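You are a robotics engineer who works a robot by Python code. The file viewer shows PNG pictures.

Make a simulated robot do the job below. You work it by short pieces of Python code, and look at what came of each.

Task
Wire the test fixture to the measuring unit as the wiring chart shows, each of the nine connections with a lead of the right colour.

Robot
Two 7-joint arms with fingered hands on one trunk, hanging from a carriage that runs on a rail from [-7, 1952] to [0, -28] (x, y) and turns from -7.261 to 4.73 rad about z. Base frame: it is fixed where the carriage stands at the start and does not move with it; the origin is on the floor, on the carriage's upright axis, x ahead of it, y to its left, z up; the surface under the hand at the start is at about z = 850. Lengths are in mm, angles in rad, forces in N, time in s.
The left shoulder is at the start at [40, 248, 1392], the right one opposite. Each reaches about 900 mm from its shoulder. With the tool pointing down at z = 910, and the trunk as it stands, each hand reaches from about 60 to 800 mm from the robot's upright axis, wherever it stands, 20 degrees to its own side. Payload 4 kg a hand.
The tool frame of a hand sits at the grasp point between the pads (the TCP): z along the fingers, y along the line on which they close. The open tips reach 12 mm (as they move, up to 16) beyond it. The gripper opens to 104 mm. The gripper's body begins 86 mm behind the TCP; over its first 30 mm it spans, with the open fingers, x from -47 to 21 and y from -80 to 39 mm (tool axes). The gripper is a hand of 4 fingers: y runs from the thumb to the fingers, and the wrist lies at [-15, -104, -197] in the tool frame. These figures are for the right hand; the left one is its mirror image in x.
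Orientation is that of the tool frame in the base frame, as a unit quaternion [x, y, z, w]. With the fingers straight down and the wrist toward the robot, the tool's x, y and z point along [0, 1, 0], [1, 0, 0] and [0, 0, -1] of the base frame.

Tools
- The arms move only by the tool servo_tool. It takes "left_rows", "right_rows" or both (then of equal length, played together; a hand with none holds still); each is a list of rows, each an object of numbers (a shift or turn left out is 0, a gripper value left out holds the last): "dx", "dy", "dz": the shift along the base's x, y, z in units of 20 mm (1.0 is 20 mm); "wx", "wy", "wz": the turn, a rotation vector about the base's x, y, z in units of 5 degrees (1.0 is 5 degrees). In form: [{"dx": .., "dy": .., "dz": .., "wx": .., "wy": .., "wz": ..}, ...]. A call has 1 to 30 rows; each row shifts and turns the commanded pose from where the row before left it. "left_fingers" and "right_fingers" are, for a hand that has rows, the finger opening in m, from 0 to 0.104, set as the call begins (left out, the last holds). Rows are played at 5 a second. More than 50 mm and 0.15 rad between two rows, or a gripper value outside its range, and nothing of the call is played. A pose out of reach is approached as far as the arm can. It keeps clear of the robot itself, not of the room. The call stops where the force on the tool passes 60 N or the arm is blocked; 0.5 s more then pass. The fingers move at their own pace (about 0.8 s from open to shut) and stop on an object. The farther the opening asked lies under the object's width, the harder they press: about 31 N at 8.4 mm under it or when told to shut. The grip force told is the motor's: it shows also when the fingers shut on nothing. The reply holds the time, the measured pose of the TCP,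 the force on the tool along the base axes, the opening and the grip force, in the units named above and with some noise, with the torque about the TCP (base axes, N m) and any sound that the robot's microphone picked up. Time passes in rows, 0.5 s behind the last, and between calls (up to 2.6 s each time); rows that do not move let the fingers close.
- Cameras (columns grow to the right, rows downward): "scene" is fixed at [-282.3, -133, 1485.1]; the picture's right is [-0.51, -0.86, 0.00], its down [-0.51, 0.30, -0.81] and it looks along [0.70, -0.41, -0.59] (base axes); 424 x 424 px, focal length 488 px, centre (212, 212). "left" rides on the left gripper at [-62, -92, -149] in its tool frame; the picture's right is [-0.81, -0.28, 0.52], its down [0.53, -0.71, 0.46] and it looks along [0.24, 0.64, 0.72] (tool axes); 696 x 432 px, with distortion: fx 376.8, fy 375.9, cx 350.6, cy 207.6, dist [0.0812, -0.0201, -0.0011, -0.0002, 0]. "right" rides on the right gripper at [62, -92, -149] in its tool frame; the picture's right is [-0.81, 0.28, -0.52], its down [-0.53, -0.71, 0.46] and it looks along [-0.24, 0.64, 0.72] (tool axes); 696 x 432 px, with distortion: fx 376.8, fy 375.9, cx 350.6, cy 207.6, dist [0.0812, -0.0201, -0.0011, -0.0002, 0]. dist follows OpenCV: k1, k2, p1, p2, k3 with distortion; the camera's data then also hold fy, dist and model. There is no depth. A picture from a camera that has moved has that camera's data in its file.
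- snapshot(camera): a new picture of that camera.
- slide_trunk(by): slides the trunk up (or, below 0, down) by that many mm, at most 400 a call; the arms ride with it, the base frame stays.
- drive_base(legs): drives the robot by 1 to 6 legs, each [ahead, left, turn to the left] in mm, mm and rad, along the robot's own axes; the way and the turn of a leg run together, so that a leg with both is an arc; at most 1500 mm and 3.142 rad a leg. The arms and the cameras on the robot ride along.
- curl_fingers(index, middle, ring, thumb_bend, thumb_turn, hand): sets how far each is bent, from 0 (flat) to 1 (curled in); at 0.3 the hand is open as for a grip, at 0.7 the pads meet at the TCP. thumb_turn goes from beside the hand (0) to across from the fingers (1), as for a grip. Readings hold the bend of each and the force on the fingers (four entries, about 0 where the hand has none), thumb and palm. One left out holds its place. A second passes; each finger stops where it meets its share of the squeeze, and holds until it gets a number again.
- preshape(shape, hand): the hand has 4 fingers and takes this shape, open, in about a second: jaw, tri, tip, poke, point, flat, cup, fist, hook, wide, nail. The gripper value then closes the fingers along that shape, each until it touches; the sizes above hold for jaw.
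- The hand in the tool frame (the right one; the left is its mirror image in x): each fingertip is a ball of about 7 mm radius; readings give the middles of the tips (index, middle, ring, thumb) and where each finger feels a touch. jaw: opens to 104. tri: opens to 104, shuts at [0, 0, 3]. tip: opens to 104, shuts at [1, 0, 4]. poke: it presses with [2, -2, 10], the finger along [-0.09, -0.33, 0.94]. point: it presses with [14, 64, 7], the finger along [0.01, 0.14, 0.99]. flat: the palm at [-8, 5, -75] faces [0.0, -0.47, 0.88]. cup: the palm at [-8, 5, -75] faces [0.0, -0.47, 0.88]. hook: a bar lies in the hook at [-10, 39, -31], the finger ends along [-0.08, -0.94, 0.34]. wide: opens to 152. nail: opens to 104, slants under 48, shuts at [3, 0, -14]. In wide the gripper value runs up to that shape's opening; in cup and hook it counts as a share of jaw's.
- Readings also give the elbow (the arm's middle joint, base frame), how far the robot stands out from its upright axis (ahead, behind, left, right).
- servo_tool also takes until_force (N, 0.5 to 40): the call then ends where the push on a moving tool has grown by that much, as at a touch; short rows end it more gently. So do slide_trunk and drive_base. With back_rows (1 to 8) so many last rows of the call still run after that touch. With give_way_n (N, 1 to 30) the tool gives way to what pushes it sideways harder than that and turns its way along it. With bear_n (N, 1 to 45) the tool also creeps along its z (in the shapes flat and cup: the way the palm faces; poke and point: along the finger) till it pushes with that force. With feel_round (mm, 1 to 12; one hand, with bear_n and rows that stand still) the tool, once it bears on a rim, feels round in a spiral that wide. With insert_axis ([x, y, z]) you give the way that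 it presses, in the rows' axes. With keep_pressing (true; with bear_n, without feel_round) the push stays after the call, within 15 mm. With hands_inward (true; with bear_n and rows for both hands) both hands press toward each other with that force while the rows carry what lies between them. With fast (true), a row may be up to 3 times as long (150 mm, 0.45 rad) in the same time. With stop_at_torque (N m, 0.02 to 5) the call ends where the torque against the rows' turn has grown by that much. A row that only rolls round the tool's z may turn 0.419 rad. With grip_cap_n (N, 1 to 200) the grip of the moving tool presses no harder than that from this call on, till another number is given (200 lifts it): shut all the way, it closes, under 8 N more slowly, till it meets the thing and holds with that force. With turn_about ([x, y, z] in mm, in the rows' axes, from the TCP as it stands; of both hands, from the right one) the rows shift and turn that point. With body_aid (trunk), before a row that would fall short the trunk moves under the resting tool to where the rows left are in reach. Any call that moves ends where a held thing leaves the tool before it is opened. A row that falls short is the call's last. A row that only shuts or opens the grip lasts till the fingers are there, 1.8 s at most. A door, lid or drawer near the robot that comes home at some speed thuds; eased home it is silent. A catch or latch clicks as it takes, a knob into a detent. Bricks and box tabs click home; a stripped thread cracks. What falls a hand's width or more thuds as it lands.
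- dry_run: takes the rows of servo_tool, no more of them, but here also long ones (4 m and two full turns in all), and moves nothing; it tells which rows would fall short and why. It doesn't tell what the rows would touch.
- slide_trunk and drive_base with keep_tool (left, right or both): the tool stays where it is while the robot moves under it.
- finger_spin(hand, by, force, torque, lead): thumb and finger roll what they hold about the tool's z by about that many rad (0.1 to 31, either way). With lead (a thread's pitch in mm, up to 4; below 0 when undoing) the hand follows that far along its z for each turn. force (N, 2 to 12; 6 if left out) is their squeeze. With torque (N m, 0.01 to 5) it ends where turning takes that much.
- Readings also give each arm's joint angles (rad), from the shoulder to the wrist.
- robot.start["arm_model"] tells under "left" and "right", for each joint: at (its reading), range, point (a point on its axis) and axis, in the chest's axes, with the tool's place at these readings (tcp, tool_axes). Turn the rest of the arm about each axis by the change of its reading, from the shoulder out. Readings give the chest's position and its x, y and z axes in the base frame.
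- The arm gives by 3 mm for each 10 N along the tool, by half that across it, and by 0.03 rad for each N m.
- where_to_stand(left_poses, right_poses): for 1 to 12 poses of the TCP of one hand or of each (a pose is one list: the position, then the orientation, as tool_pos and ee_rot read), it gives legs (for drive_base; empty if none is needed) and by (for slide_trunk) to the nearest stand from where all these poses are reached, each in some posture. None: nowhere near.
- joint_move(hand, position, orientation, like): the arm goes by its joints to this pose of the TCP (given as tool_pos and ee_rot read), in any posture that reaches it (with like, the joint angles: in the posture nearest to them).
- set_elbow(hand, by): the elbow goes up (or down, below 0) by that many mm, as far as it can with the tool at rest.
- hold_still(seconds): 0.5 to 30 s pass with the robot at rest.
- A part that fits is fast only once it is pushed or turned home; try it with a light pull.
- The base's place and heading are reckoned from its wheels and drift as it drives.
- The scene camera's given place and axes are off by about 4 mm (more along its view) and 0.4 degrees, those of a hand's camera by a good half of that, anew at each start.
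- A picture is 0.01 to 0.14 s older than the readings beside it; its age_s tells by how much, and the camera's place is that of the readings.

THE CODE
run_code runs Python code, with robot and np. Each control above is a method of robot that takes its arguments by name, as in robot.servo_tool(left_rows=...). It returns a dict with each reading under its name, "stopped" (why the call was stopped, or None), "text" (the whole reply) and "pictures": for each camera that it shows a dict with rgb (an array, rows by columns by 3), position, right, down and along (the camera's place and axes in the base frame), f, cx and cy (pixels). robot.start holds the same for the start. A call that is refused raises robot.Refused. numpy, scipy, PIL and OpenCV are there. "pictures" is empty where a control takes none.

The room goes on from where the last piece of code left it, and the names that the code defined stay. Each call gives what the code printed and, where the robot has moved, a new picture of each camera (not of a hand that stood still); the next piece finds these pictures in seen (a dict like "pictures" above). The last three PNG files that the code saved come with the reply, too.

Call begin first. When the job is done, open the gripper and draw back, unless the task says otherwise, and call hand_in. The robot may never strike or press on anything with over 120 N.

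Request:
begin()

```text
The code runs in /workdir/runs/start0.
clock: 0.0
left_tool_pos: [457.2, -61.5, 1173.9]
left_ee_rot: [0.707, 0.708, 0.0, 0.001]
left_wrist_force: [-0.9, -0.1, 0.1]
left_ft_torque: [0.0, 0.01, 0.01]
left_opening: 103.4
left_finger_force: 0.0
left_shape: jaw
left_bend: [0.3, 0.3, 0.3, 0.3, 0.97]
left_finger forces: [0.0, 0.0, 0.0, 0.0, 0.0, 0.0]
left_fingertips: [[-5.5, 58.3, 2.7], [11.3, 58.9, 3.2], [27.9, 59.9, 0.2], [0.2, -58.9, 1.9]]
left_joint angles: [0.768, 0.038, -0.969, 1.957, 0.134, -1.991, 1.019]
left_elbow: [280.4, 235.5, 1169.6]
right_tool_pos: [343.6, -405.1, 1130.0]
right_ee_rot: [0.707, 0.708, 0.0, 0.0]
right_wrist_force: [0.4, 0.1, 0.5]
right_ft_torque: [-0.03, 0.02, 0.01]
right_opening: 103.9
right_finger_force: 0.1
right_shape: jaw
right_bend: [0.3, 0.3, 0.3, 0.3, 0.97]
right_finger forces: [0.1, 0.0, 0.0, 0.0, 0.1, 0.0]
right_fingertips: [[6.2, 58.2, 3.1], [-11.3, 58.6, 4.0], [-27.9, 59.0, 0.2], [0.4, -59.6, 1.8]]
right_joint angles: [0.18, 2.311, -0.801, 2.508, 0.459, -0.314, 1.625]
right_elbow: [23.3, -504.1, 1595.2]
trunk travel left (down, up): [-514.0, 249.0]
robot x, y, heading: [-1.0, 2.1, -0.003]
stands out: [532.0, 94.0, 319.0, 580.0]
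chest position: [0.8, 0.9, 1391.6]
chest axes: [[1.0, 0.0, 0.0], [0.0, 1.0, 0.0], [0.0, 0.0, 1.0]]
at 0 s; pictures: scene, right, left
```

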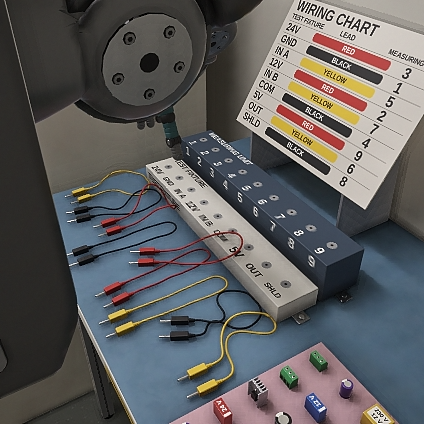

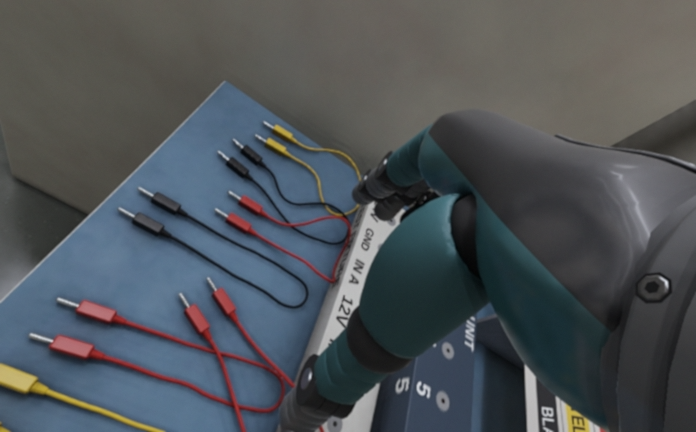

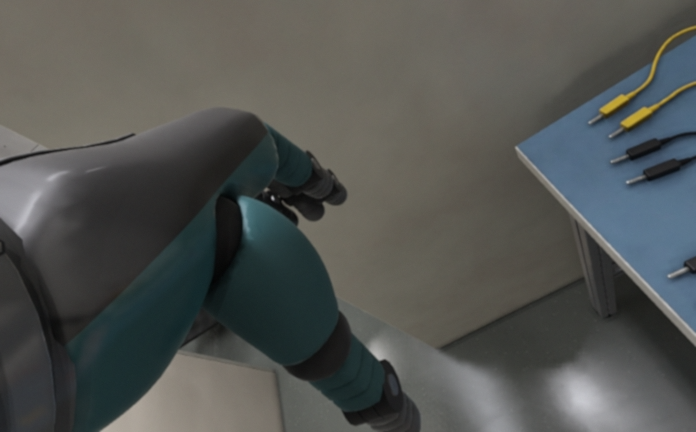

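```python
from PIL import Image
import cv2, json
print(robot.start.keys())
for k,p in robot.start['pictures'].items():
    print(k,{a:(b if a!='rgb' else b.shape) for a,b in p.items()})
im=robot.start['pictures']['scene']['rgb']
Image.fromarray(im).resize((1272,1272),Image.LANCZOS).save('scene0.png')
print(robot.start['arm_model'])
print([m for m in dir(robot) if not m.startswith('_')])
```

```text
dict_keys(['stopped', 'text', 'clock', 'left_tool_pos', 'left_ee_rot', 'left_wrist_force', 'left_ft_torque', 'left_opening', 'left_finger_force', 'left_shape', 'left_bend', 'left_finger forces', 'left_fingertips', 'left_joint angles', 'left_elbow', 'right_tool_pos', 'right_ee_rot', 'right_wrist_force', 'right_ft_torque', 'right_opening', 'right_finger_force', 'right_shape', 'right_bend', 'right_finger forces', 'right_fingertips', 'right_joint angles', 'right_elbow', 'trunk travel left (down, up)', 'robot x, y, heading', 'stands out', 'chest position', 'chest axes', 'pictures', 'arm_model'])
scene {'position': array([-282.3, -133. , 1485.1]), 'right': array([-0.5052, -0.863 ,  0.    ]), 'down': array([-0.5112,  0.2993, -0.8057]), 'along': array([ 0.6953, -0.407 , -0.5924]), 'f': 487.8, 'cx': 212.0, 'cy': 212.0, 'age_s': 0.057, 'rgb': (424, 424, 3)}
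right {'position': array([ 251.4, -343.4, 1278.3]), 'right': array([ 0.2743, -0.8106,  0.5174]), 'down': array([-0.7136, -0.5322, -0.4555]), 'along': array([ 0.6446, -0.2442, -0.7245]), 'f': 376.8, 'cx': 350.6, 'cy': 207.6, 'fy': 375.9, 'dist': array([ 0.0812, -0.0201, -0.0011, -0.0002,  0.    ]), 'model': 'radial', 'age_s': 0.019, 'rgb': (432, 696, 3)}
left {'position': array([ 363.8, -122.9, 1321.9]), 'right': array([-0.2739, -0.8113, -0.5165]), 'down': array([-0.7134,  0.5316, -0.4567]), 'along': array([ 0.6451,  0.2433, -0.7243]), 'f': 376.8, 'cx': 350.6, 'cy': 207.6, 'fy': 375.9, 'dist': array([ 0.0812, -0.0201, -0.0011, -0.0002,  0.    ]), 'model': 'radial', 'age_s': 0.025, 'rgb': (432, 696, 3)}
{'left': {'at': [0.7676, 0.0384, -0.96831, 1.95704, 0.13369, -1.9916, 1.01857], 'range': [[-1.15192, 2.96706], [-0.40143, 2.56563], [-2.56563, 2.56563], [0.03491, 2.51327], [-2.86234, 2.86234], [-2.00713, 2.00713], [-3.00197, 3.00197]], 'point': [[40.0, 176.5, 0.0], [40.0, 248.3, 0.0], [107.5, 252.0, -70.0], [278.4, 235.4, -221.9], [318.5, 139.5, -169.0], [351.2, -46.2, -22.1], [384.3, -46.2, -66.1]], 'axis': [[0.0, -1.0, 0.0], [0.7196, 0.0, 0.6944], [-0.6939, -0.0383, 0.719], [-0.5778, -0.5663, -0.5878], [-0.1367, 0.7771, -0.6143], [-0.6799, -0.5246, -0.5124], [-0.6018, -0.0001, 0.7987]], 'slides': [False, False, False, False, False, False, False], 'tcp': [455.6, -61.2, -219.4], 'tool_axes': [[-0.0001, 1.0, 0.0], [1.0, 0.0001, -0.0001], [-0.0001, 0.0, -1.0]]}, 'right': {'at': [0.18012, 2.31099, -0.80093, 2.50874, 0.45972, -0.31398, 1.62455], 'range': [[-1.15192, 2.96706], [-0.40143, 2.56563], [-2.56563, 2.56563], [0.03491, 2.51327], [-2.86234, 2.86234], [-2.00713, 2.00713], [-3.00197, 3.00197]], 'point': [[40.0, -176.5, 0.0], [40.0, -248.3, 0.0], [28.2, -320.1, 64.6], [24.8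, -502.7, 203.1], [104.8, -493.4, 118.8], [238.3, -419.6, -65.2], [271.4, -419.5, -109.1]], 'axis': [[0.0, -1.0, 0.0], [-0.9838, 0.0, -0.1792], [-0.1209, -0.7383, 0.6636], [0.6142, 0.4695, 0.6343], [0.5587, 0.309, -0.7697], [0.7977, 0.0538, 0.6006], [0.6015, 0.0005, -0.7989]], 'slides': [False, False, False, False, False, False, False], 'tcp': [342.6, -404.5, -262.5], 'tool_axes': [[-0.0004, 1.0, 0.0003], [1.0, 0.0004, -0.0005], [-0.0005, 0.0003, -1.0]]}}
['Refused', 'start']
at 0 s; pictures: scene0.png
```

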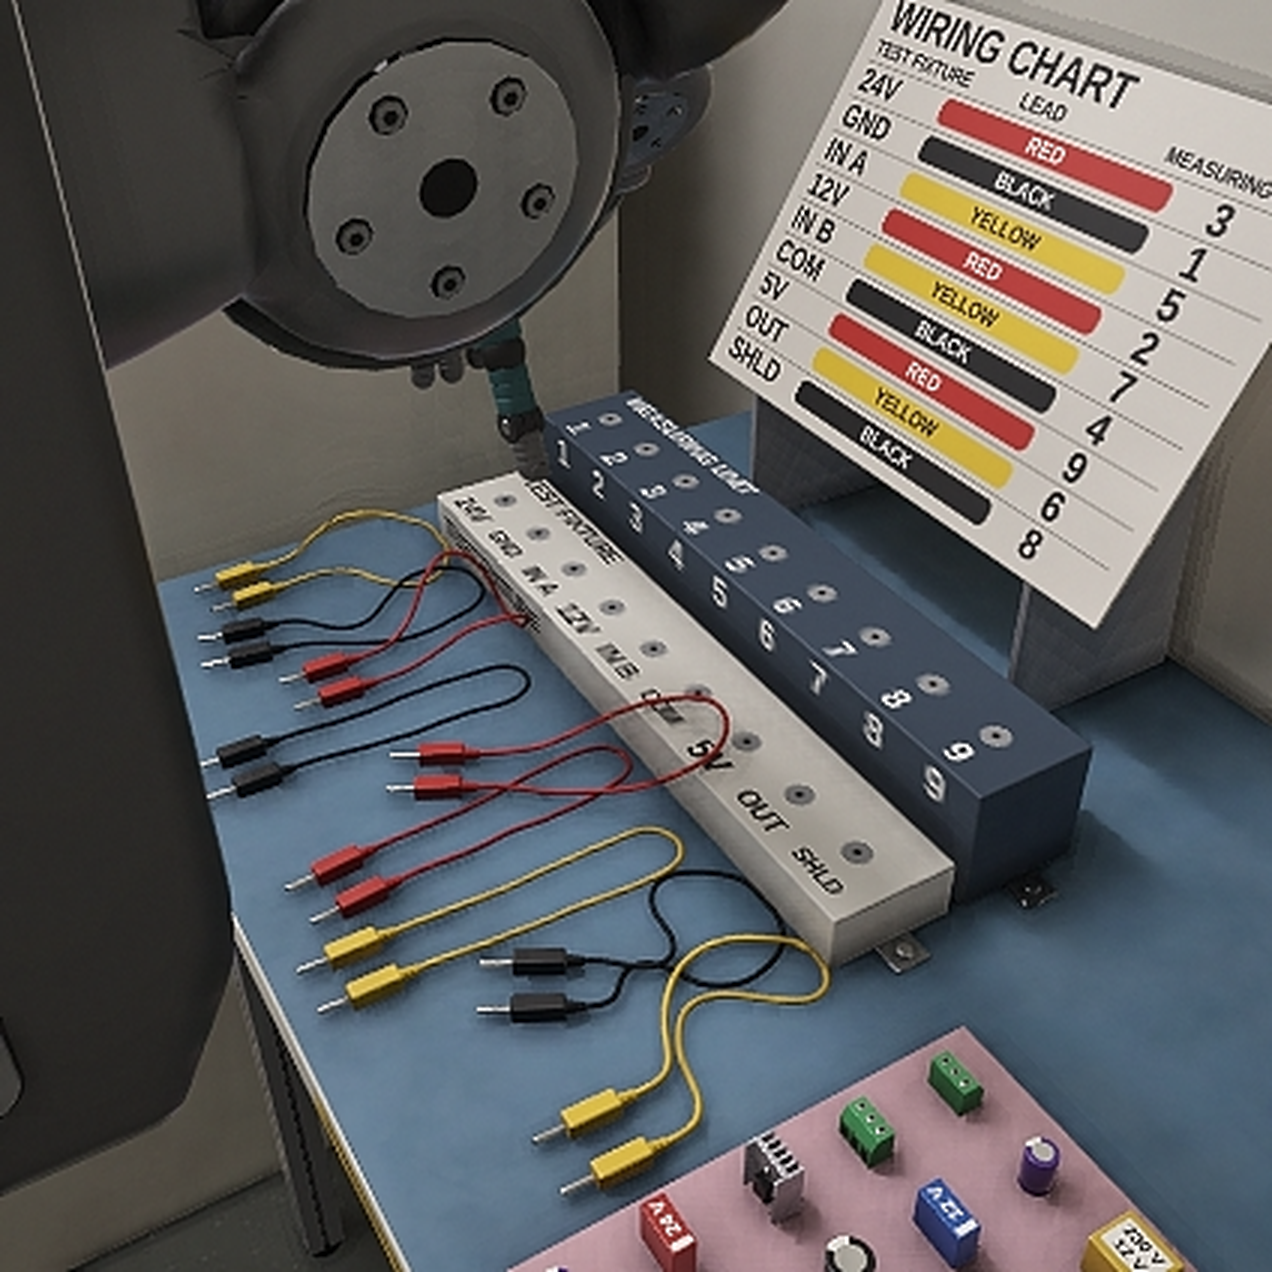

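```python
from scipy.spatial.transform import Rotation as Rot
np.set_printoptions(precision=2,suppress=True,linewidth=160)
def K_of(p):
    return np.array([[p['f'],0,p['cx']],[0,p.get('fy',p['f']),p['cy']],[0,0,1.]]), np.array(p.get('dist',np.zeros(5)),float)
def Rc(p): return np.array([p['right'],p['down'],p['along']],float).T
def ray(p,uv):
    K,d=K_of(p)
    n=cv2.undistortPoints(np.array(uv,float).reshape(-1,1,2),K,d).reshape(-1,2)
    v=np.c_[n,np.ones(len(n))]@Rc(p).T
    return v/np.linalg.norm(v,axis=1)[:,None]
def onz(p,uv,z):
    v=ray(p,uv); o=np.array(p['position'],float)
    return o+v*((z-o[2])/v[:,2])[:,None]
def proj(p,X):
    K,d=K_of(p); X=np.array(X,float).reshape(-1,3)
    c=(X-p['position'])@Rc(p)
    return cv2.projectPoints(c,np.zeros(3),np.zeros(3),K,d)[0].reshape(-1,2)
S0=robot.start['pictures']['scene']
def s3(uv): return (np.array(uv,float)+0.5)/3-0.5
print('plugs'); 
pl=[(235,575),(253,596),(243,631),(250,655),(325,667),(340,690),(240,753),(258,779),(442,753),(438,787),(338,863),(364,896),(353,947),(380,986),(540,961),(538,1007),(593,1113),(622,1162)]
print(onz(S0,s3(pl),856))
print('pin tip, body front, body back',onz(S0,s3([(533,1140),(565,1125),(620,1102),(637,1094)]),856))
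print('corners bottom',onz(S0,s3([(833,968),(950,912),(975,895),(1075,840)]),850))
for z in (880,885,890,895): print(z,onz(S0,s3([(833,920),(952,865),(440,495),(520,472)]),z))
for z in (920,925,930): print(z,onz(S0,s3([(980,797),(1092,747),(545,415)]),z))
```

```text
plugs
[[ 682.02 -338.78  856.  ]
 [ 647.49 -341.58  856.  ]
 [ 607.71 -320.82  856.  ]
 [ 576.9  -315.88  856.  ]
 [ 536.5  -357.06  856.  ]
 [ 506.45 -356.69  856.  ]
 [ 476.75 -275.98  856.  ]
 [ 446.2  -277.9   856.  ]
 [ 409.91 -390.17  856.  ]
 [ 380.93 -374.36  856.  ]
 [ 349.21 -294.88  856.  ]
 [ 316.05 -298.22  856.  ]
 [ 282.48 -278.2   856.  ]
 [ 248.62 -280.59  856.  ]
 [ 220.15 -364.41  856.  ]
 [ 192.01 -348.68  856.  ]
 [ 118.37 -341.87  856.  ]
 [  86.75 -340.53  856.  ]]
pin tip, body front, body back [[ 119.69 -308.7   856.  ]
 [ 119.3  -326.41  856.  ]
 [ 117.17 -356.84  856.  ]
 [ 116.96 -366.7   856.  ]]
corners bottom [[ 137.48 -505.95  850.  ]
 [ 137.1  -590.1   850.  ]
 [ 140.11 -611.68  850.  ]
 [ 144.47 -695.6   850.  ]]
880 [[ 145.34 -508.82  880.  ]
 [ 144.94 -593.3   880.  ]
 [ 674.28 -509.4   880.  ]
 [ 674.81 -581.49  880.  ]]
885 [[ 141.8  -505.72  885.  ]
 [ 141.41 -589.5   885.  ]
 [ 666.38 -506.29  885.  ]
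 [ 666.9  -577.79  885.  ]]
890 [[ 138.27 -502.61  890.  ]
 [ 137.88 -585.69  890.  ]
 [ 658.47 -503.18  890.  ]
 [ 658.99 -574.08  890.  ]]
895 [[ 134.74 -499.5   895.  ]
 [ 134.35 -581.89  895.  ]
 [ 650.57 -500.07  895.  ]
 [ 651.08 -570.38  895.  ]]
920 [[ 150.35 -611.79  920.  ]
 [ 150.25 -697.98  920.  ]
 [ 684.76 -611.53  920.  ]]
925 [[ 146.52 -607.55  925.  ]
 [ 146.42 -692.98  925.  ]
 [ 676.2  -607.3   925.  ]]
930 [[ 142.7  -603.31  930.  ]
 [ 142.59 -687.98  930.  ]
 [ 667.64 -603.07  930.  ]]
at 0 s; pictures: none, as the robot has not moved
```

```python
fx=[(505,500),(538,533),(573,569),(612,607),(653,648),(697,692),(746,742),(799,795),(857,853)]
un=[(610,419),(646,449),(685,481),(728,516),(773,553),(821,593),(875,636),(933,684),(996,736)]
print(onz(S0,s3(fx),888)); print(onz(S0,s3(un),928))
for z in (980,1000,1020,1040): print(z,onz(S0,s3([(710,358),(1095,630)]),z))
print(onz(S0,s3([(1168,660),(1060,708),(235,920),(410,1270),(962,1027),(745,412)]),850))
import pickle,os
class ST: pass
st=ST(); st.r=robot.start; st.log=[]; st.pics=[]
def upd(r):
    st.r=r
    if r.get('stopped'): print('STOPPED:',r['stopped'])
    return r
def pose(h='right',r=None):
    r=r or st.r
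    return np.array(r[h+'_tool_pos'],float), Rot.from_quat(r[h+'_ee_rot']).as_matrix()
def rx(a): return Rot.from_euler('x',a,degrees=True).as_matrix()
def ry(a): return Rot.from_euler('y',a,degrees=True).as_matrix()
def rz(a): return Rot.from_euler('z',a,degrees=True).as_matrix()
R0=np.array([[0,1,0],[1,0,0],[0,0,-1.]]).T
def q(R): return Rot.from_matrix(R).as_quat().tolist()
def PP(p,R): return list(map(float,p))+q(R)
picks=[PP((x,y,857),rx(25)@R0) for x,y in [(682,-339),(446,-278),(410,-390),(250,-280),(87,-340)]]
ins=[PP((x,y,z),rx(-65)@R0) for x,y,z in [(615,-550,905),(615,-650,945),(185,-550,905),(185,-650,945)]]
print(robot.where_to_stand(right_poses=picks+ins))
print(robot.where_to_stand(right_poses=ins))
print(robot.where_to_stand(right_poses=picks))
```

```text
[[ 628.67 -545.54  888.  ]
 [ 572.17 -545.71  888.  ]
 [ 515.12 -545.26  888.  ]
 [ 458.43 -546.07  888.  ]
 [ 402.08 -546.25  888.  ]
 [ 346.15 -546.42  888.  ]
 [ 287.97 -546.06  888.  ]
 [ 231.12 -546.27  888.  ]
 [ 174.26 -546.47  888.  ]]
[[ 638.51 -646.8   928.  ]
 [ 581.3  -646.64  928.  ]
 [ 524.16 -646.88  928.  ]
 [ 465.92 -647.33  928.  ]
 [ 408.98 -647.49  928.  ]
 [ 352.23 -647.28  928.  ]
 [ 295.17 -648.41  928.  ]
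 [ 237.33 -648.35  928.  ]
 [ 179.96 -648.38  928.  ]]
980 [[ 601.25 -716.74  980.  ]
 [ 180.82 -715.32  980.  ]]
1000 [[ 566.26 -693.63 1000.  ]
 [ 162.48 -692.26 1000.  ]]
1020 [[ 531.28 -670.52 1020.  ]
 [ 144.15 -669.21 1020.  ]]
1040 [[ 496.29 -647.4  1040.  ]
 [ 125.81 -646.15 1040.  ]]
[[ 246.67 -883.95  850.  ]
 [ 245.17 -778.6   850.  ]
 [ 341.77 -228.11  850.  ]
 [  90.66 -229.97  850.  ]
 [  69.33 -541.3   850.  ]
 [ 716.21 -833.42  850.  ]]
{'stopped': None, 'text': 'legs: [[0.1, -24.9, 0.0], [0.0, 0.0, 0.262]]\nby: -100.0', 'legs': [[0.1, -24.9, 0.0], [0.0, 0.0, 0.262]], 'by': -100.0, 'pictures': {}}
{'stopped': None, 'text': 'legs: [[0.0, 0.0, 0.262]]\nby: -100.0', 'legs': [[0.0, 0.0, 0.262]], 'by': -100.0, 'pictures': {}}
{'stopped': None, 'text': 'legs: [[0.1, -24.9, 0.0], [0.0, 0.0, 0.524]]\nby: -100.0', 'legs': [[0.1, -24.9, 0.0], [0.0, 0.0, 0.524]], 'by': -100.0, 'pictures': {}}
at 0 s; pictures: scene
```

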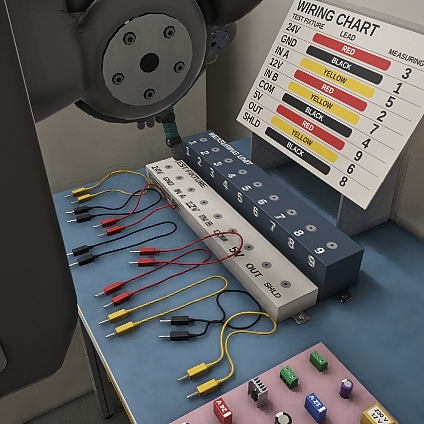

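```python
from scipy.optimize import least_squares
AM=robot.start['arm_model']
def fk(h,qs,chest=(0,0,1391.6),head=0.0,pts=False):
    m=AM[h]; R=np.eye(3); t=np.zeros(3); P=[]
    for i in range(7):
        a=np.array(m['axis'][i]); a=a/np.linalg.norm(a); p=np.array(m['point'][i])
        P.append(R@p+t)
        Ri=Rot.from_rotvec(a*(qs[i]-m['at'][i])).as_matrix()
        t=t+R@(p-Ri@p); R=R@Ri
    C=rz(np.degrees(head)); c=np.array(chest,float)
    p=C@(R@np.array(m['tcp'])+t)+c; Rt=C@R@np.array(m['tool_axes']).T
    if pts: return p,Rt,np.array(P)@C.T+c
    return p,Rt
def swivel_solutions(h,p,R,chest=(0,0,1391.6),head=0.0,n=36):
    # analytic-ish: sample elbow swivel
    m=AM[h]; C=rz(np.degrees(head)); c=np.array(chest,float)
    p=C.T@(np.array(p,float)-c); R=C.T@R
    A=[np.array(a)/np.linalg.norm(a) for a in m['axis']]; Pn=np.array(m['point']); at=np.array(m['at']); rg=np.array(m['range'])
    Rt0=Rot.from_matrix(np.array(m['tool_axes']).T).as_matrix()
    S=Pn[1]; W0=Pn[5]; wt=Rt0.T@(W0-np.array(m['tcp']))
    W=p+R@wt; d=np.linalg.norm(W-S)
    q4=np.linspace(rg[3,0],rg[3,1],400)
    Ws=Rot.from_rotvec((q4-at[3])[:,None]*A[3]).apply(W0-Pn[3])+Pn[3]
    ds=np.linalg.norm(Ws-S,axis=1)
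    if d>ds.max() or d<ds.min(): return []
    i0=np.argmax(ds); a4=np.interp(d,ds[i0:][::-1],q4[i0:][::-1])
    R4=Rot.from_rotvec((a4-at[3])*A[3]).as_matrix(); W4=R4@(W0-Pn[3])+Pn[3]
    u=(W-S)/d; v=(W4-S)/np.linalg.norm(W4-S)
    cr=np.cross(v,u); Rb=Rot.from_rotvec(cr/(np.linalg.norm(cr)+1e-12)*np.arctan2(np.linalg.norm(cr),v@u)).as_matrix()
    def rv(a,t): 
        Kx=np.array([[0,-a[2],a[1]],[a[2],0,-a[0]],[-a[1],a[0],0]]); return np.eye(3)+np.sin(t)*Kx+(1-np.cos(t))*Kx@Kx
    def sp1(a,x,y):
        x=x-a*(a@x); y=y-a*(a@y); return np.arctan2(a@np.cross(x,y),x@y)
    def dec(Rm,a1,a2,a3):
        y=Rm@a3; # a1.(R2 a3)=a1.y
        c0=(a1@a2)*(a2@a3); ca=a1@a3-c0; sa=a1@np.cross(a2,a3); r=np.hypot(ca,sa); k=(a1@y-c0)/r
        if abs(k)>1: return []
        out=[]
        for s in (1,-1):
            t2=np.arctan2(sa,ca)+s*np.arccos(k); R2=rv(a2,t2); t1=sp1(a1,R2@a3,y); R3=(rv(a1,t1)@R2).T@Rm
            e=np.cross(a3,a2); t3=sp1(a3,e,R3@e); out.append(np.array([t1,t2,t3]))
        return out
    wrap=lambda x:(x+np.pi)%(2*np.pi)-np.pi
    sols=[]
    for ph in np.linspace(0,2*np.pi,n,endpoint=False):
        Rs=rv(u,ph)@Rb
        el=C@(Rs@(Pn[3]-S)+S)+c
        for s in dec(Rs,*A[:3]):
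            s=wrap(s+at[:3])
            if (s<rg[:3,0]).any() or (s>rg[:3,1]).any(): continue
            for w in dec((Rs@R4).T@R@Rt0.T,*A[4:]):
                w=wrap(w+at[4:]); qq=np.r_[s,a4,w]
                mg=np.minimum(qq-rg[:,0],rg[:,1]-qq).min()
                if mg>0: sols.append((mg,qq,el))
    return sols
p,R=pose(); 
for s in swivel_solutions('right',p,R,n=18): print(round(s[0],2),s[1],s[2],fk('right',s[1])[0])
tg={'pick':[((x,y,857),rx(20)@R0) for x,y in [(682,-339),(446,-278),(410,-390),(250,-280),(87,-340)]],
    'ins':[((x,y,z),rx(-70)@R0) for x,y,z in [(628,-546,905),(628,-646,945),(400,-546,905),(174,-546,905),(174,-646,945)]]}
for head in (-0.8,-0.5,-0.25,0,0.26,0.5):
  for cz in (1200,1300,1400):
    o=[]
    for k in tg:
        for p,R in tg[k]:
            ss=swivel_solutions('right',p,R,(0,0,cz),head,n=24); o.append(max([s[0] for s in ss]) if ss else -1)
    print(head,cz,np.array(o))
```

```text
0.01 [ 0.18  2.31 -0.8   2.51 -2.67  0.31 -1.53] [  24.72 -502.42 1595.04] [ 343.6  -405.14 1130.04]
0.01 [ 0.18  2.31 -0.8   2.51  0.47 -0.31  1.62] [  24.72 -502.42 1595.04] [ 343.6 -405.1 1130. ]
0.01 [ 0.65  2.11 -1.1   2.51 -2.24  0.52 -2.14] [ -34.65 -540.92 1514.09] [ 343.56 -405.17 1130.04]
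0.01 [ 0.65  2.11 -1.1   2.51  0.9  -0.52  1.  ] [ -34.65 -540.92 1514.09] [ 343.6  -405.11 1130.  ]
0.01 [ 1.35  2.04 -1.64  2.51 -2.14  0.79 -2.45] [ -76.   -551.9  1415.44] [ 343.54 -405.19 1130.01]
0.01 [ 1.35  2.04 -1.64  2.51  1.   -0.79  0.69] [ -76.   -551.9  1415.44] [ 343.61 -405.13 1129.98]
0.01 [ 2.01  2.15 -2.14  2.51 -2.15  1.06 -2.67] [ -94.33 -534.06 1311.01] [ 343.53 -405.2  1129.99]
0.01 [ 2.01  2.15 -2.14  2.51  0.99 -1.06  0.48] [ -94.33 -534.06 1311.01] [ 343.64 -405.14 1129.96]
0.01 [-1.14  0.99  1.    2.51 -2.15  1.06 -2.67] [ -94.33 -534.06 1311.01] [ 343.59 -405.25 1130.08]
0.01 [-1.14  0.99  1.    2.51  0.99 -1.06  0.48] [ -94.33 -534.06 1311.01] [ 343.7  -405.2  1130.06]
0.01 [ 2.42  2.37 -2.38  2.51 -2.21  1.32 -2.86] [ -87.44 -489.54 1213.38] [ 343.53 -405.2  1129.98]
0.01 [ 2.42  2.37 -2.38  2.51  0.93 -1.32  0.28] [ -87.44 -489.54 1213.38] [ 343.67 -405.15 1129.97]
0.01 [-0.72  0.77  0.76  2.51 -2.21  1.32 -2.86] [ -87.44 -489.54 1213.38] [ 343.53 -405.27 1130.08]
0.01 [-0.72  0.77  0.76  2.51  0.93 -1.32  0.28] [ -87.44 -489.54 1213.38] [ 343.67 -405.22 1130.06]
0.01 [-0.45  0.51  0.67  2.51  0.81 -1.56  0.07] [ -56.15 -423.71 1134.33] [ 343.66 -405.26 1130.06]
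0.01 [-0.22  0.24  0.66  2.51 -2.49  1.78  2.98] [  -4.24 -344.51 1083.4 ] [ 343.45 -405.28 1130.02]
0.01 [-0.22  0.24  0.66  2.51  0.65 -1.78 -0.17] [  -4.24 -344.51 1083.4 ] [ 343.64 -405.29 1130.03]
0.01 [-0.   -0.02  0.72  2.51 -2.72  1.94  2.69] [  62.02 -261.49 1066.73] [ 343.44 -405.26 1129.98]
0.01 [-0.   -0.02  0.72  2.51  0.43 -1.94 -0.45] [  62.02 -261.49 1066.73] [ 343.63 -405.32 1130.  ]
0.01 [ 2.34 -0.21  2.35  2.51  2.15  1.05  0.74] [ 285.77 -202.03 1600.54] [ 343.63 -405.18 1129.96]
0.01 [ 2.34 -0.21  2.35  2.51 -1.   -1.05 -2.4 ] [ 285.77 -202.03 1600.54] [ 343.64 -405.26 1129.85]
0.01 [2.57 0.04 2.44 2.51 2.14 0.78 0.52] [ 233.86 -281.23 1651.47] [ 343.64 -405.18 1129.96]
0.01 [ 2.57  0.04  2.44  2.51 -1.   -0.78 -2.62] [ 233.86 -281.23 1651.47] [ 343.64 -405.23 1129.87]
0.01 [2.79 0.31 2.48 2.51 2.25 0.52 0.21] [ 167.6  -364.24 1668.14] [ 343.65 -405.19 1129.96]
0.01 [ 2.79  0.31  2.48  2.51 -0.89 -0.52 -2.93] [ 167.6  -364.24 1668.14] [ 343.65 -405.22 1129.89]
-0.8 1200 [-1.    0.7   0.88  0.35  0.12 -1.   -1.    0.79  0.26  0.39]
-0.8 1300 [-1.    0.63  0.79  0.55  0.33 -1.   -1.    0.73  0.51  0.6 ]
-0.8 1400 [-1.    0.49  0.62  0.82  0.62 -1.   -1.    0.56  0.83  0.88]
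-0.5 1200 [-1.    0.73  0.77  0.13 -1.    0.49  0.43  0.65  0.08  0.19]
-0.5 1300 [-1.    0.91  0.96  0.34  0.2  -1.   -1.    0.88  0.35  0.41]
-0.5 1400 [-1.    0.91  1.07  0.63  0.49 -1.   -1.    0.88  0.68  0.69]
-0.25 1200 [ 0.78  0.5   0.55 -1.   -1.    0.84  1.01  0.45 -1.    0.07]
-0.25 1300 [0.29 0.69 0.74 0.21 0.15 0.81 0.75 0.68 0.26 0.31]
-0.25 1400 [-1.    0.96  1.01  0.5   0.3  -1.   -1.    0.9   0.59  0.6 ]
0 1200 [ 1.2   0.31  0.39 -1.   -1.    0.84  0.98  0.28 -1.    0.04]
0 1300 [0.97 0.5  0.58 0.12 0.17 0.9  1.07 0.53 0.12 0.27]
0 1400 [0.45 0.78 0.85 0.43 0.12 0.76 0.75 0.84 0.37 0.31]
0.26 1200 [ 1.02  0.16  0.29 -1.    0.03  0.81  0.9   0.16 -1.    0.09]
0.26 1300 [ 1.21  0.37  0.49  0.09  0.26  0.96  1.09  0.42 -1.    0.26]
0.26 1400 [0.93 0.65 0.55 0.2  0.35 1.02 1.05 0.57 0.19 0.28]
0.5 1200 [ 0.82  0.09  0.28 -1.   -1.    0.67  0.79  0.12 -1.    0.19]
0.5 1300 [ 0.94  0.31  0.48  0.13  0.35  0.78  0.88  0.32 -1.    0.14]
0.5 1400 [1.01 0.42 0.41 0.19 0.63 0.87 0.95 0.39 0.1  0.2 ]
at 0 s; pictures: none, as the robot has not moved
```

```python
def snap(c='right',keep=True):
    r=robot.snapshot(camera=c); p=r['pictures'][c]
    return p
r=robot.snapshot(camera='right'); print(r.keys()); print(r['text'])
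ims=[]
for shp in ('tri','tip','nail'):
    r=upd(robot.preshape(shape=shp,hand='right')); print(shp,r['right_fingertips'],r['right_bend'],r['right_opening'])
    for o in (0.035,0.012):
        r=upd(robot.servo_tool(right_rows=[{}]*4,right_fingers=o))
        print(' ',o,r['right_fingertips'],r['right_bend'],r['right_opening'],list(r['pictures']))
        ims.append(r['pictures']['right']['rgb'])
print(r['text'])
Image.fromarray(np.vstack([np.hstack(ims[i:i+2]) for i in (0,2,4)])).save('a.png')
```

```text
dict_keys(['stopped', 'text', 'taken', 'pictures'])
taken
tri [[7.4, 58.2, 3.3], [-9.3, 58.5, 4.0], [-24.4, -6.8, -50.5], [0.4, -59.6, 1.8]] [0.31, 0.3, 0.92, 0.3, 0.97] 102.5
  0.035 [[7.9, 24.7, 3.6], [-8.7, 23.7, 4.2], [-24.8, -7.1, -54.8], [0.4, -24.2, 3.3]] [0.56, 0.57, 0.95, 0.56, 1.0] 35.1 []
Traceback (most recent call last):
  File "code5", line 12, in <module>
    ims.append(r['pictures']['right']['rgb'])
               ~~~~~~~~~~~~~^^^^^^^^^
KeyError: 'right'
at 3 s; pictures: scene, right
```

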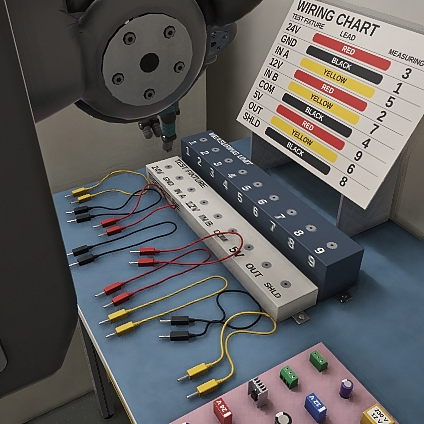

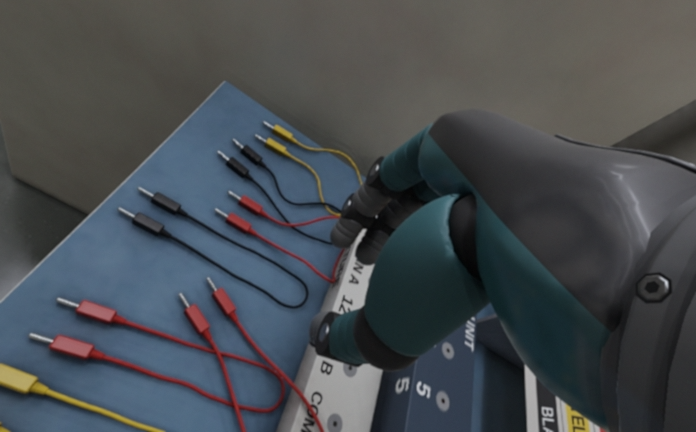

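```python
def snap(c='right'):
    r=robot.snapshot(camera=c); p=dict(r['pictures'][c]); p['cam']=c
    if c!='scene': p['tp'],p['tR']=pose(c)
    st.pics.append(p); p['id']=len(st.pics)-1
    return p
ims=[]
for shp in ('tri','tip','nail'):
    r=upd(robot.preshape(shape=shp,hand='right')); print(shp,r['right_fingertips'],r['right_bend'],r['right_opening'])
    for o in (0.035,0.012):
        r=upd(robot.servo_tool(right_rows=[{}]*4,right_fingers=o))
        print(' ',o,r['right_fingertips'],r['right_bend'],r['right_opening'],list(r['pictures']))
        ims.append(snap()['rgb'])
print(r['text'])
Image.fromarray(np.vstack([np.hstack(ims[i:i+2]) for i in (0,2,4)])).save('a.png')
for p in st.pics: print(p['position'].tolist(),p['right'].tolist(),p['tp'])
```

```text
tri [[8.7, 59.2, 3.1], [-8.2, 59.1, 4.6], [-24.8, -7.1, -54.8], [0.0, -58.9, 2.2]] [0.3, 0.3, 0.95, 0.33, 0.97] 97.7
  0.035 [[8.1, 24.1, 4.3], [-9.1, 23.9, 4.6], [-24.8, -7.1, -54.8], [-0.7, -25.6, 3.5]] [0.57, 0.57, 0.95, 0.56, 1.0] 34.2 []
  0.012 [[8.0, 12.8, 4.0], [-9.9, 13.2, 2.9], [-24.8, -7.1, -54.8], [0.1, -13.9, 2.4]] [0.65, 0.66, 0.95, 0.66, 1.0] 10.5 []
tip [[0.4, 58.4, 3.0], [-9.2, -4.9, -43.7], [-24.8, -7.1, -54.8], [-0.1, -58.7, 1.7]] [0.31, 0.91, 0.95, 0.31, 0.97] 102.2
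  0.035 [[0.0, 23.5, 4.6], [-8.8, -3.8, -47.4], [-24.8, -7.1, -54.8], [0.1, -25.2, 2.2]] [0.56, 0.93, 0.95, 0.57, 1.0] 32.7 []
  0.012 [[1.6, 13.2, 4.3], [-9.7, -2.9, -47.1], [-24.8, -7.1, -54.8], [-0.1, -13.6, 2.8]] [0.65, 0.93, 0.95, 0.66, 1.0] 9.9 []
nail [[0.3, 58.1, 2.6], [-9.7, -2.9, -47.1], [-24.8, -7.1, -54.8], [0.0, -57.9, 2.1]] [0.31, 0.93, 0.95, 0.33, 0.97] 99.5
  0.035 [[2.1, 24.6, -13.0], [-9.7, -2.9, -47.1], [-24.8, -7.1, -54.8], [0.7, -25.4, -15.1]] [0.68, 0.93, 0.95, 0.48, 1.0] 33.9 []
  0.012 [[3.2, 13.8, -13.4], [-9.1, -3.9, -47.2], [-24.8, -7.1, -54.8], [2.5, -13.9, -15.4]] [0.73, 0.93, 0.95, 0.5, 1.0] 11.3 []
clock: 17.3
left_tool_pos: [457.2, -61.5, 1173.9]
left_ee_rot: [0.707, 0.708, 0.0, 0.001]
left_wrist_force: [-1.1, 0.0, 0.4]
left_mean force: [0.04, -0.13, -0.19]
left_ft_torque: [0.01, 0.0, 0.01]
left_opening: 103.4
left_finger_force: 0.0
left_shape: jaw
left_bend: [0.3, 0.3, 0.3, 0.3, 0.97]
left_finger forces: [0.0, 0.0, 0.1, 0.0, 0.1, 0.1]
left_fingertips: [[-5.5, 58.3, 2.7], [11.3, 58.9, 3.2], [27.9, 59.9, 0.2], [0.2, -58.9, 1.9]]
left_joint angles: [0.768, 0.038, -0.969, 1.957, 0.134, -1.991, 1.019]
left_elbow: [280.4, 235.5, 1169.6]
right_tool_pos: [343.6, -405.0, 1130.0]
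right_ee_rot: [0.707, 0.708, 0.0, 0.0]
right_wrist_force: [0.5, -0.6, 0.3]
right_mean force: [0.05, -0.08, -0.06]
right_ft_torque: [0.01, 0.02, 0.04]
right_opening: 11.3
right_finger_force: 0.0
right_shape: nail
right_bend: [0.73, 0.93, 0.95, 0.5, 1.0]
right_finger forces: [0.1, 0.0, 0.0, 0.0, 0.1, 0.0]
right_fingertips: [[3.2, 13.8, -13.4], [-9.1, -3.9, -47.2], [-24.8, -7.1, -54.8], [2.5, -13.9, -15.4]]
right_joint angles: [0.18, 2.311, -0.801, 2.508, 0.459, -0.314, 1.625]
right_elbow: [23.3, -504.1, 1595.2]
right joints allow a turn about the tool's z of: [0.0, -5.061]
trunk travel left (down, up): [-514.0, 249.0]
robot x, y, heading: [-1.0, 2.1, -0.003]
stands out: [532.0, 94.0, 319.0, 580.0]
chest position: [0.8, 0.9, 1391.6]
chest axes: [[1.0, 0.0, 0.0], [0.0, 1.0, 0.0], [0.0, 0.0, 1.0]]
[251.4, -343.4, 1278.3] [0.2743, -0.8106, 0.5174] [ 343.6 -405.1 1130. ]
[251.4, -343.4, 1278.3] [0.2743, -0.8106, 0.5174] [ 343.6 -405.1 1130. ]
[251.4, -343.4, 1278.3] [0.2743, -0.8106, 0.5174] [ 343.6 -405.1 1130. ]
[251.4, -343.4, 1278.3] [0.2743, -0.8106, 0.5174] [ 343.6 -405.  1130. ]
[251.4, -343.4, 1278.3] [0.2743, -0.8106, 0.5174] [ 343.6 -405.  1130. ]
[251.4, -343.4, 1278.3] [0.2743, -0.8106, 0.5174] [ 343.6 -405.  1130. ]
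at 17 s; pictures: scene, right, a.png
```

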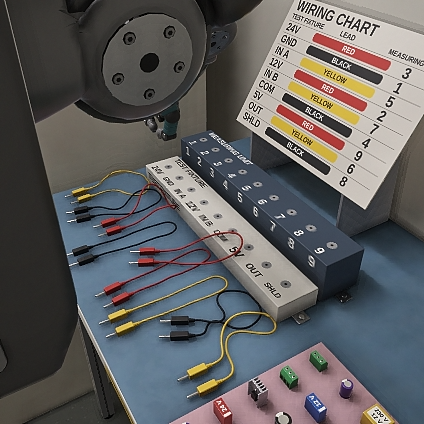

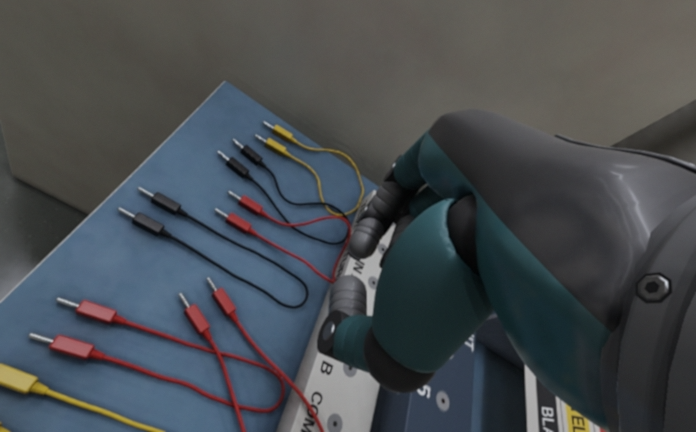

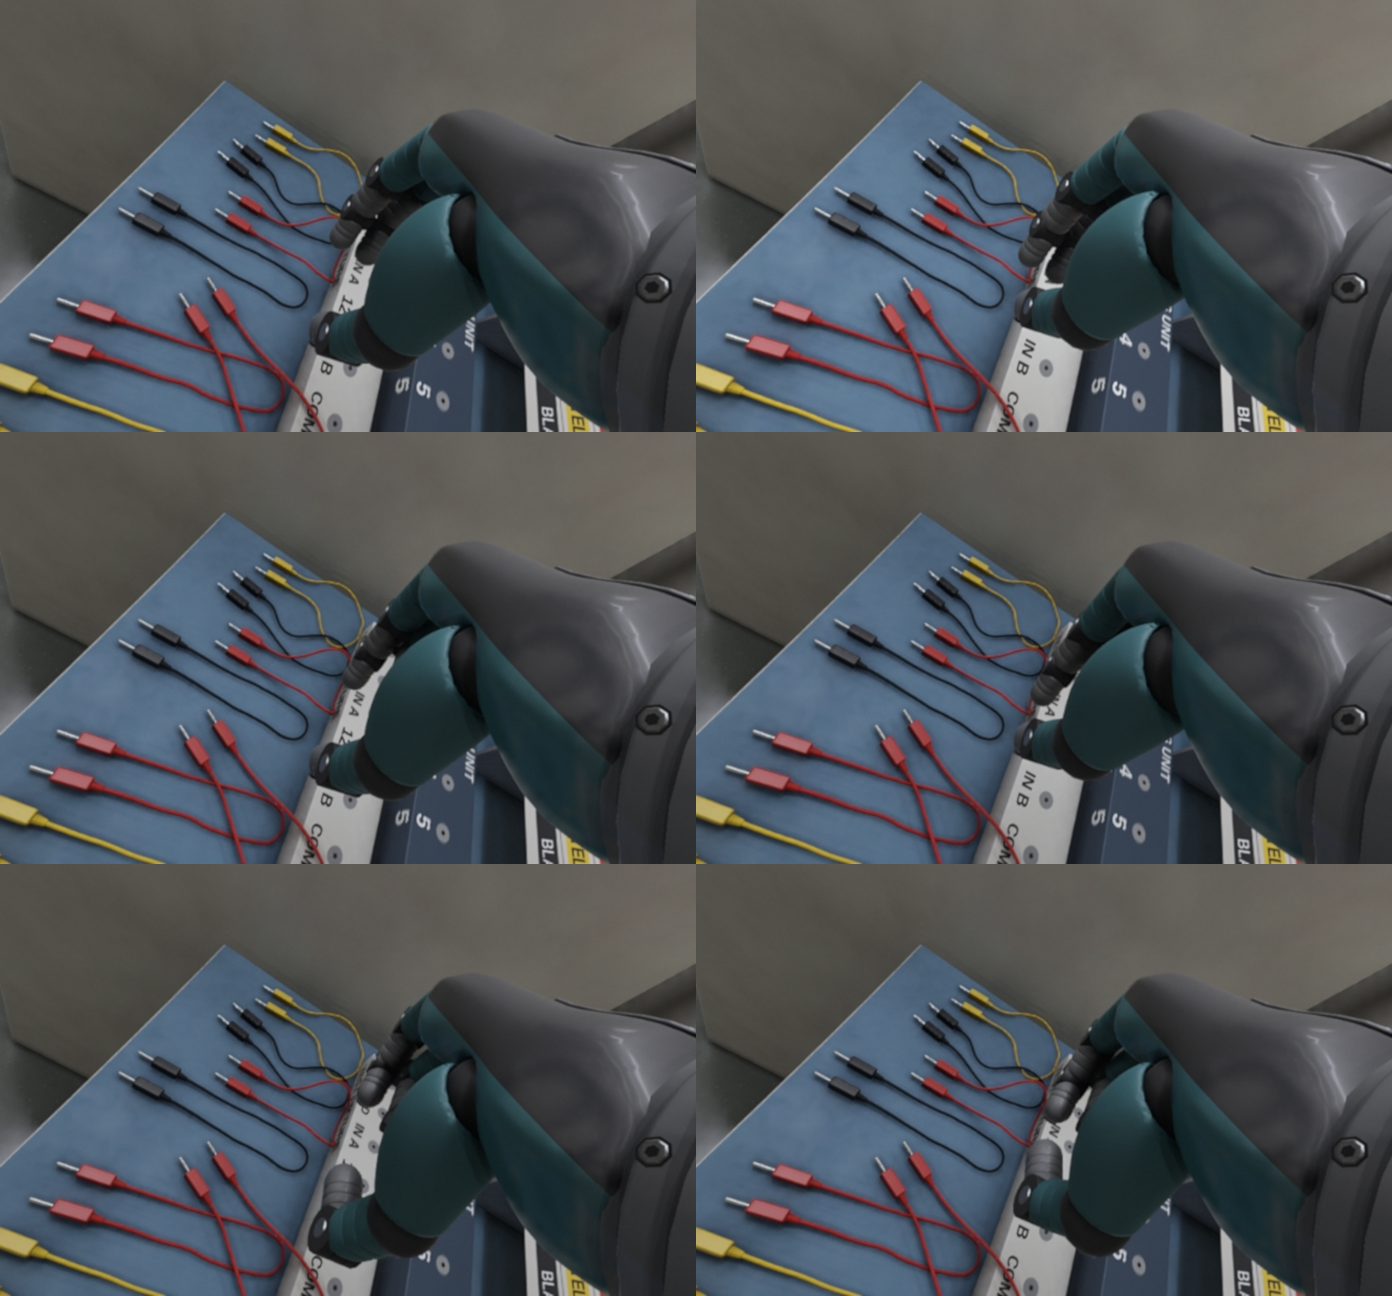

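```python
def mkrows(p0,Ra,p1,Rb,vs=30,ws=0.1,smooth=True,nmin=1):
    d=np.array(p1,float)-p0; w=Rot.from_matrix(Rb@Ra.T).as_rotvec()
    n=max(np.linalg.norm(d)/vs,np.linalg.norm(w)/ws,nmin)
    n=int(np.ceil(n))
    if smooth and n>=2:
        wt=np.r_[0.5,np.ones(n-1),0.5]
    else: wt=np.ones(n)
    wt=wt/wt.sum()
    return [dict(dx=float(d[0]*k/20),dy=float(d[1]*k/20),dz=float(d[2]*k/20),wx=float(np.degrees(w[0])*k/5),wy=float(np.degrees(w[1])*k/5),wz=float(np.degrees(w[2])*k/5)) for k in wt]
def servo(h,rows,f=None,**kw):
    for i in range(0,len(rows),30):
        a={h+'_rows':rows[i:i+30]}
        if f is not None and i==0: a[h+'_fingers']=f
        r=upd(robot.servo_tool(**a,**kw))
        if r['stopped']: break
    return r
def move(p,R=None,h='right',vs=30,ws=0.1,f=None,settle=0,quiet=False,**kw):
    p0,Ra=pose(h)
    if R is None: R=Ra
    if p is None: p=p0
    r=servo(h,mkrows(p0,Ra,p,R,vs,ws)+[{}]*settle,f,**kw)
    p1,Rb=pose(h)
    e=np.degrees(Rot.from_matrix(R@Rb.T).magnitude())
    if not quiet or np.linalg.norm(p1-p)>3 or e>1.5: print(h,'at',p1,'err',p1-p,'%.2f deg'%e,'F',r[h+'_wrist_force'],'q',np.array(r[h+'_joint angles']),'el',r[h+'_elbow'])
    return r
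def dry(p,R,h='right'):
    p0,Ra=pose(h); rows=mkrows(p0,Ra,p,R,40,0.13,False)
    print(robot.dry_run(**{h+'_rows':rows[:30]})['text'])
def sheet(ps,name='a.png',cols=2,sc=1):
    ims=[p['rgb'] if isinstance(p,dict) else p for p in ps]
    H=max(i.shape[0] for i in ims); W=max(i.shape[1] for i in ims)
    ims=[np.pad(i,((0,H-i.shape[0]),(0,W-i.shape[1]),(0,0))) for i in ims]
    while len(ims)%cols: ims.append(np.zeros_like(ims[0]))
    a=np.vstack([np.hstack(ims[i:i+cols]) for i in range(0,len(ims),cols)])
    im=Image.fromarray(a)
    if sc!=1: im=im.resize((int(im.width*sc),int(im.height*sc)),Image.LANCZOS)
    im.save(name)
upd(robot.preshape(shape='tri',hand='right'))
move((380,-480,1060),rx(-20)@R0,f=0.03,settle=2); a=snap()
print(st.r['text'])
move((380,-520,1040),rx(-45)@R0,settle=2); b=snap()
sheet([a,b])
```

```text
right at [ 378.5 -479.3 1058.8] err [-1.5  0.7 -1.2] 0.09 deg F [0.2, -0.2, -0.3] q [-0.09  2.03 -0.64  2.33  0.29 -0.72  1.45] el [76.0, -547.3, 1513.4]
clock: 20.0
left_tool_pos: [457.2, -61.6, 1174.0]
left_ee_rot: [0.707, 0.708, 0.0, 0.001]
left_wrist_force: [0.1, 0.0, 0.0]
left_mean force: [-0.08, 0.1, 0.17]
left_ft_torque: [0.01, -0.02, 0.01]
left_opening: 103.4
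left_finger_force: 0.1
left_shape: jaw
left_bend: [0.3, 0.3, 0.3, 0.3, 0.97]
left_finger forces: [0.0, 0.0, 0.0, 0.1, 0.1, 0.0]
left_fingertips: [[-5.5, 58.3, 2.7], [11.3, 58.9, 3.2], [27.9, 59.9, 0.2], [0.2, -58.9, 1.9]]
left_joint angles: [0.77, 0.037, -0.967, 1.957, 0.134, -1.993, 1.018]
left_elbow: [281.1, 233.2, 1167.5]
right_tool_pos: [378.5, -479.3, 1058.8]
right_ee_rot: [0.697, 0.696, -0.123, 0.123]
right_wrist_force: [0.2, -0.2, -0.3]
right_mean force: [0.03, -0.58, -0.31]
right_ft_torque: [-0.03, 0.01, -0.01]
right_opening: 28.9
right_finger_force: 0.0
right_shape: tri
right_bend: [0.59, 0.59, 0.95, 0.59, 1.0]
right_finger forces: [0.0, 0.0, 0.0, 0.0, 0.0, 0.0]
right_fingertips: [[8.9, 20.2, 3.7], [-9.0, 22.0, 3.0], [-25.2, -6.8, -55.6], [0.3, -20.3, 3.3]]
right_joint angles: [-0.094, 2.03, -0.642, 2.325, 0.295, -0.716, 1.454]
right_elbow: [76.0, -547.3, 1513.4]
right joints allow a turn about the tool's z of: [1.396, -5.76]
trunk travel left (down, up): [-514.0, 249.0]
robot x, y, heading: [-1.0, 2.1, -0.003]
stands out: [532.0, 94.0, 319.0, 625.0]
chest position: [0.8, 0.7, 1390.7]
chest axes: [[1.0, 0.0, 0.0], [0.0, 1.0, 0.0], [0.0, 0.0, 1.0]]
right at [ 380.3 -521.5 1041.2] err [ 0.3 -1.5  1.2] 0.32 deg F [0.1, -0.4, -0.6] q [-0.33  1.75 -0.45  2.27  0.08 -1.22  1.15] el [82.9, -569.6, 1424.7]
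at 22 s; pictures: scene, right, a.png
```

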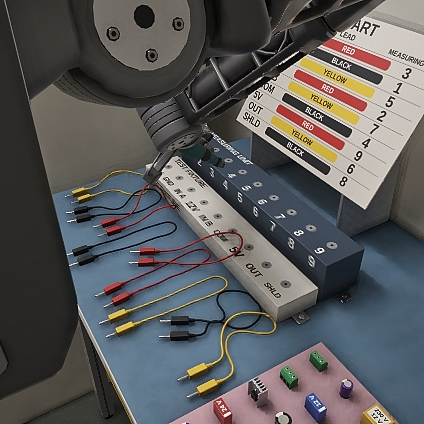

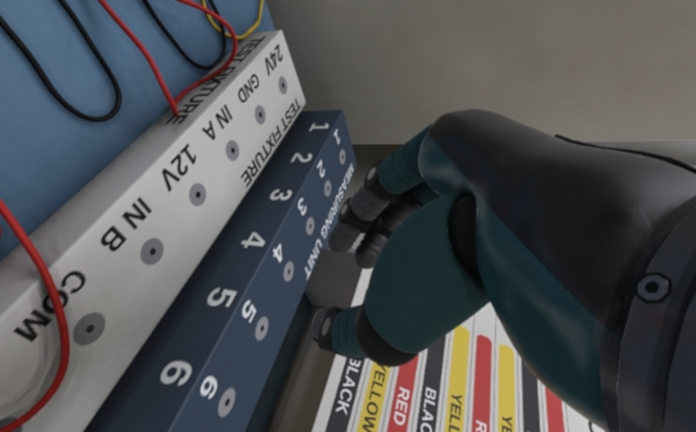

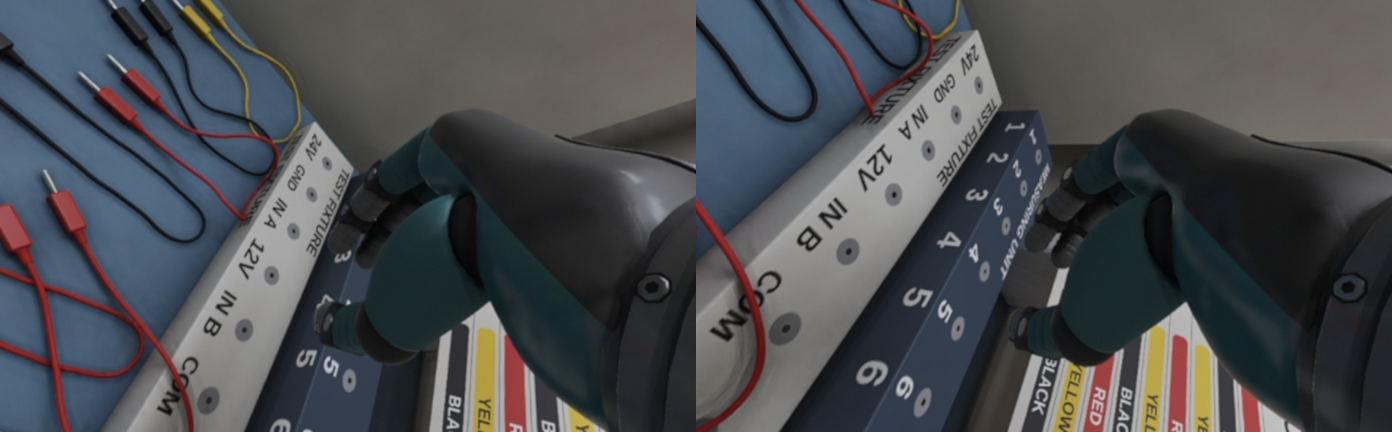

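```python
V=[a,b]
for p,R in [((500,-560,1030),rx(-50)@R0),((560,-560,1020),rz(-25)@rx(-40)@R0),((450,-560,1040),ry(25)@rx(-45)@R0),((300,-560,1040),ry(15)@rx(-50)@R0),((200,-560,1040),rx(-45)@R0),((130,-560,1060),ry(15)@rx(-35)@R0)]:
    r=move(p,R,settle=2); V.append(snap())
    if r['stopped']: break
sheet(V[2:])
```

```text
right at [ 498.8 -556.9 1028.5] err [-1.2  3.1 -1.5] 0.25 deg F [-0.4, 0.1, -0.6] q [ 0.03  1.13 -0.38  1.87 -0.01 -1.19  0.45] el [72.9, -536.9, 1242.5]
right at [ 561.3 -561.7 1022.3] err [ 1.3 -1.7  2.3] 0.53 deg F [0.1, -0.1, -0.3] q [ 0.43  0.77 -0.42  1.46 -0.05 -1.43  0.45] el [166.0, -461.7, 1182.5]
right at [ 451.4 -561.5 1039.6] err [ 1.4 -1.5 -0.4] 0.17 deg F [-0.4, 0.0, 0.0] q [ 0.12  1.15 -0.33  1.85  0.41 -1.46  0.03] el [86.5, -540.0, 1256.2]
right at [ 299.7 -560.6 1039. ] err [-0.3 -0.6 -1. ] 0.54 deg F [-0.5, 0.3, 0.0] q [-0.25  1.97 -0.69  2.33  0.2  -1.15  1.12] el [89.7, -556.6, 1487.1]
right at [ 198.6 -556.9 1038.3] err [-1.4  3.1 -1.7] 0.52 deg F [0.8, -0.6, 0.3] q [-0.21  2.09 -1.21  2.49 -0.47 -1.27  1.77] el [78.2, -540.3, 1519.7]
right at [ 181.8 -560.  1044.6] err [ 51.8   0.  -15.4] 13.51 deg F [0.3, 0.1, 0.2] q [-0.21  2.17 -1.24  2.51 -0.46 -1.16  1.81] el [82.1, -528.5, 1545.6]
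at 32 s; pictures: scene, right, a.png
```

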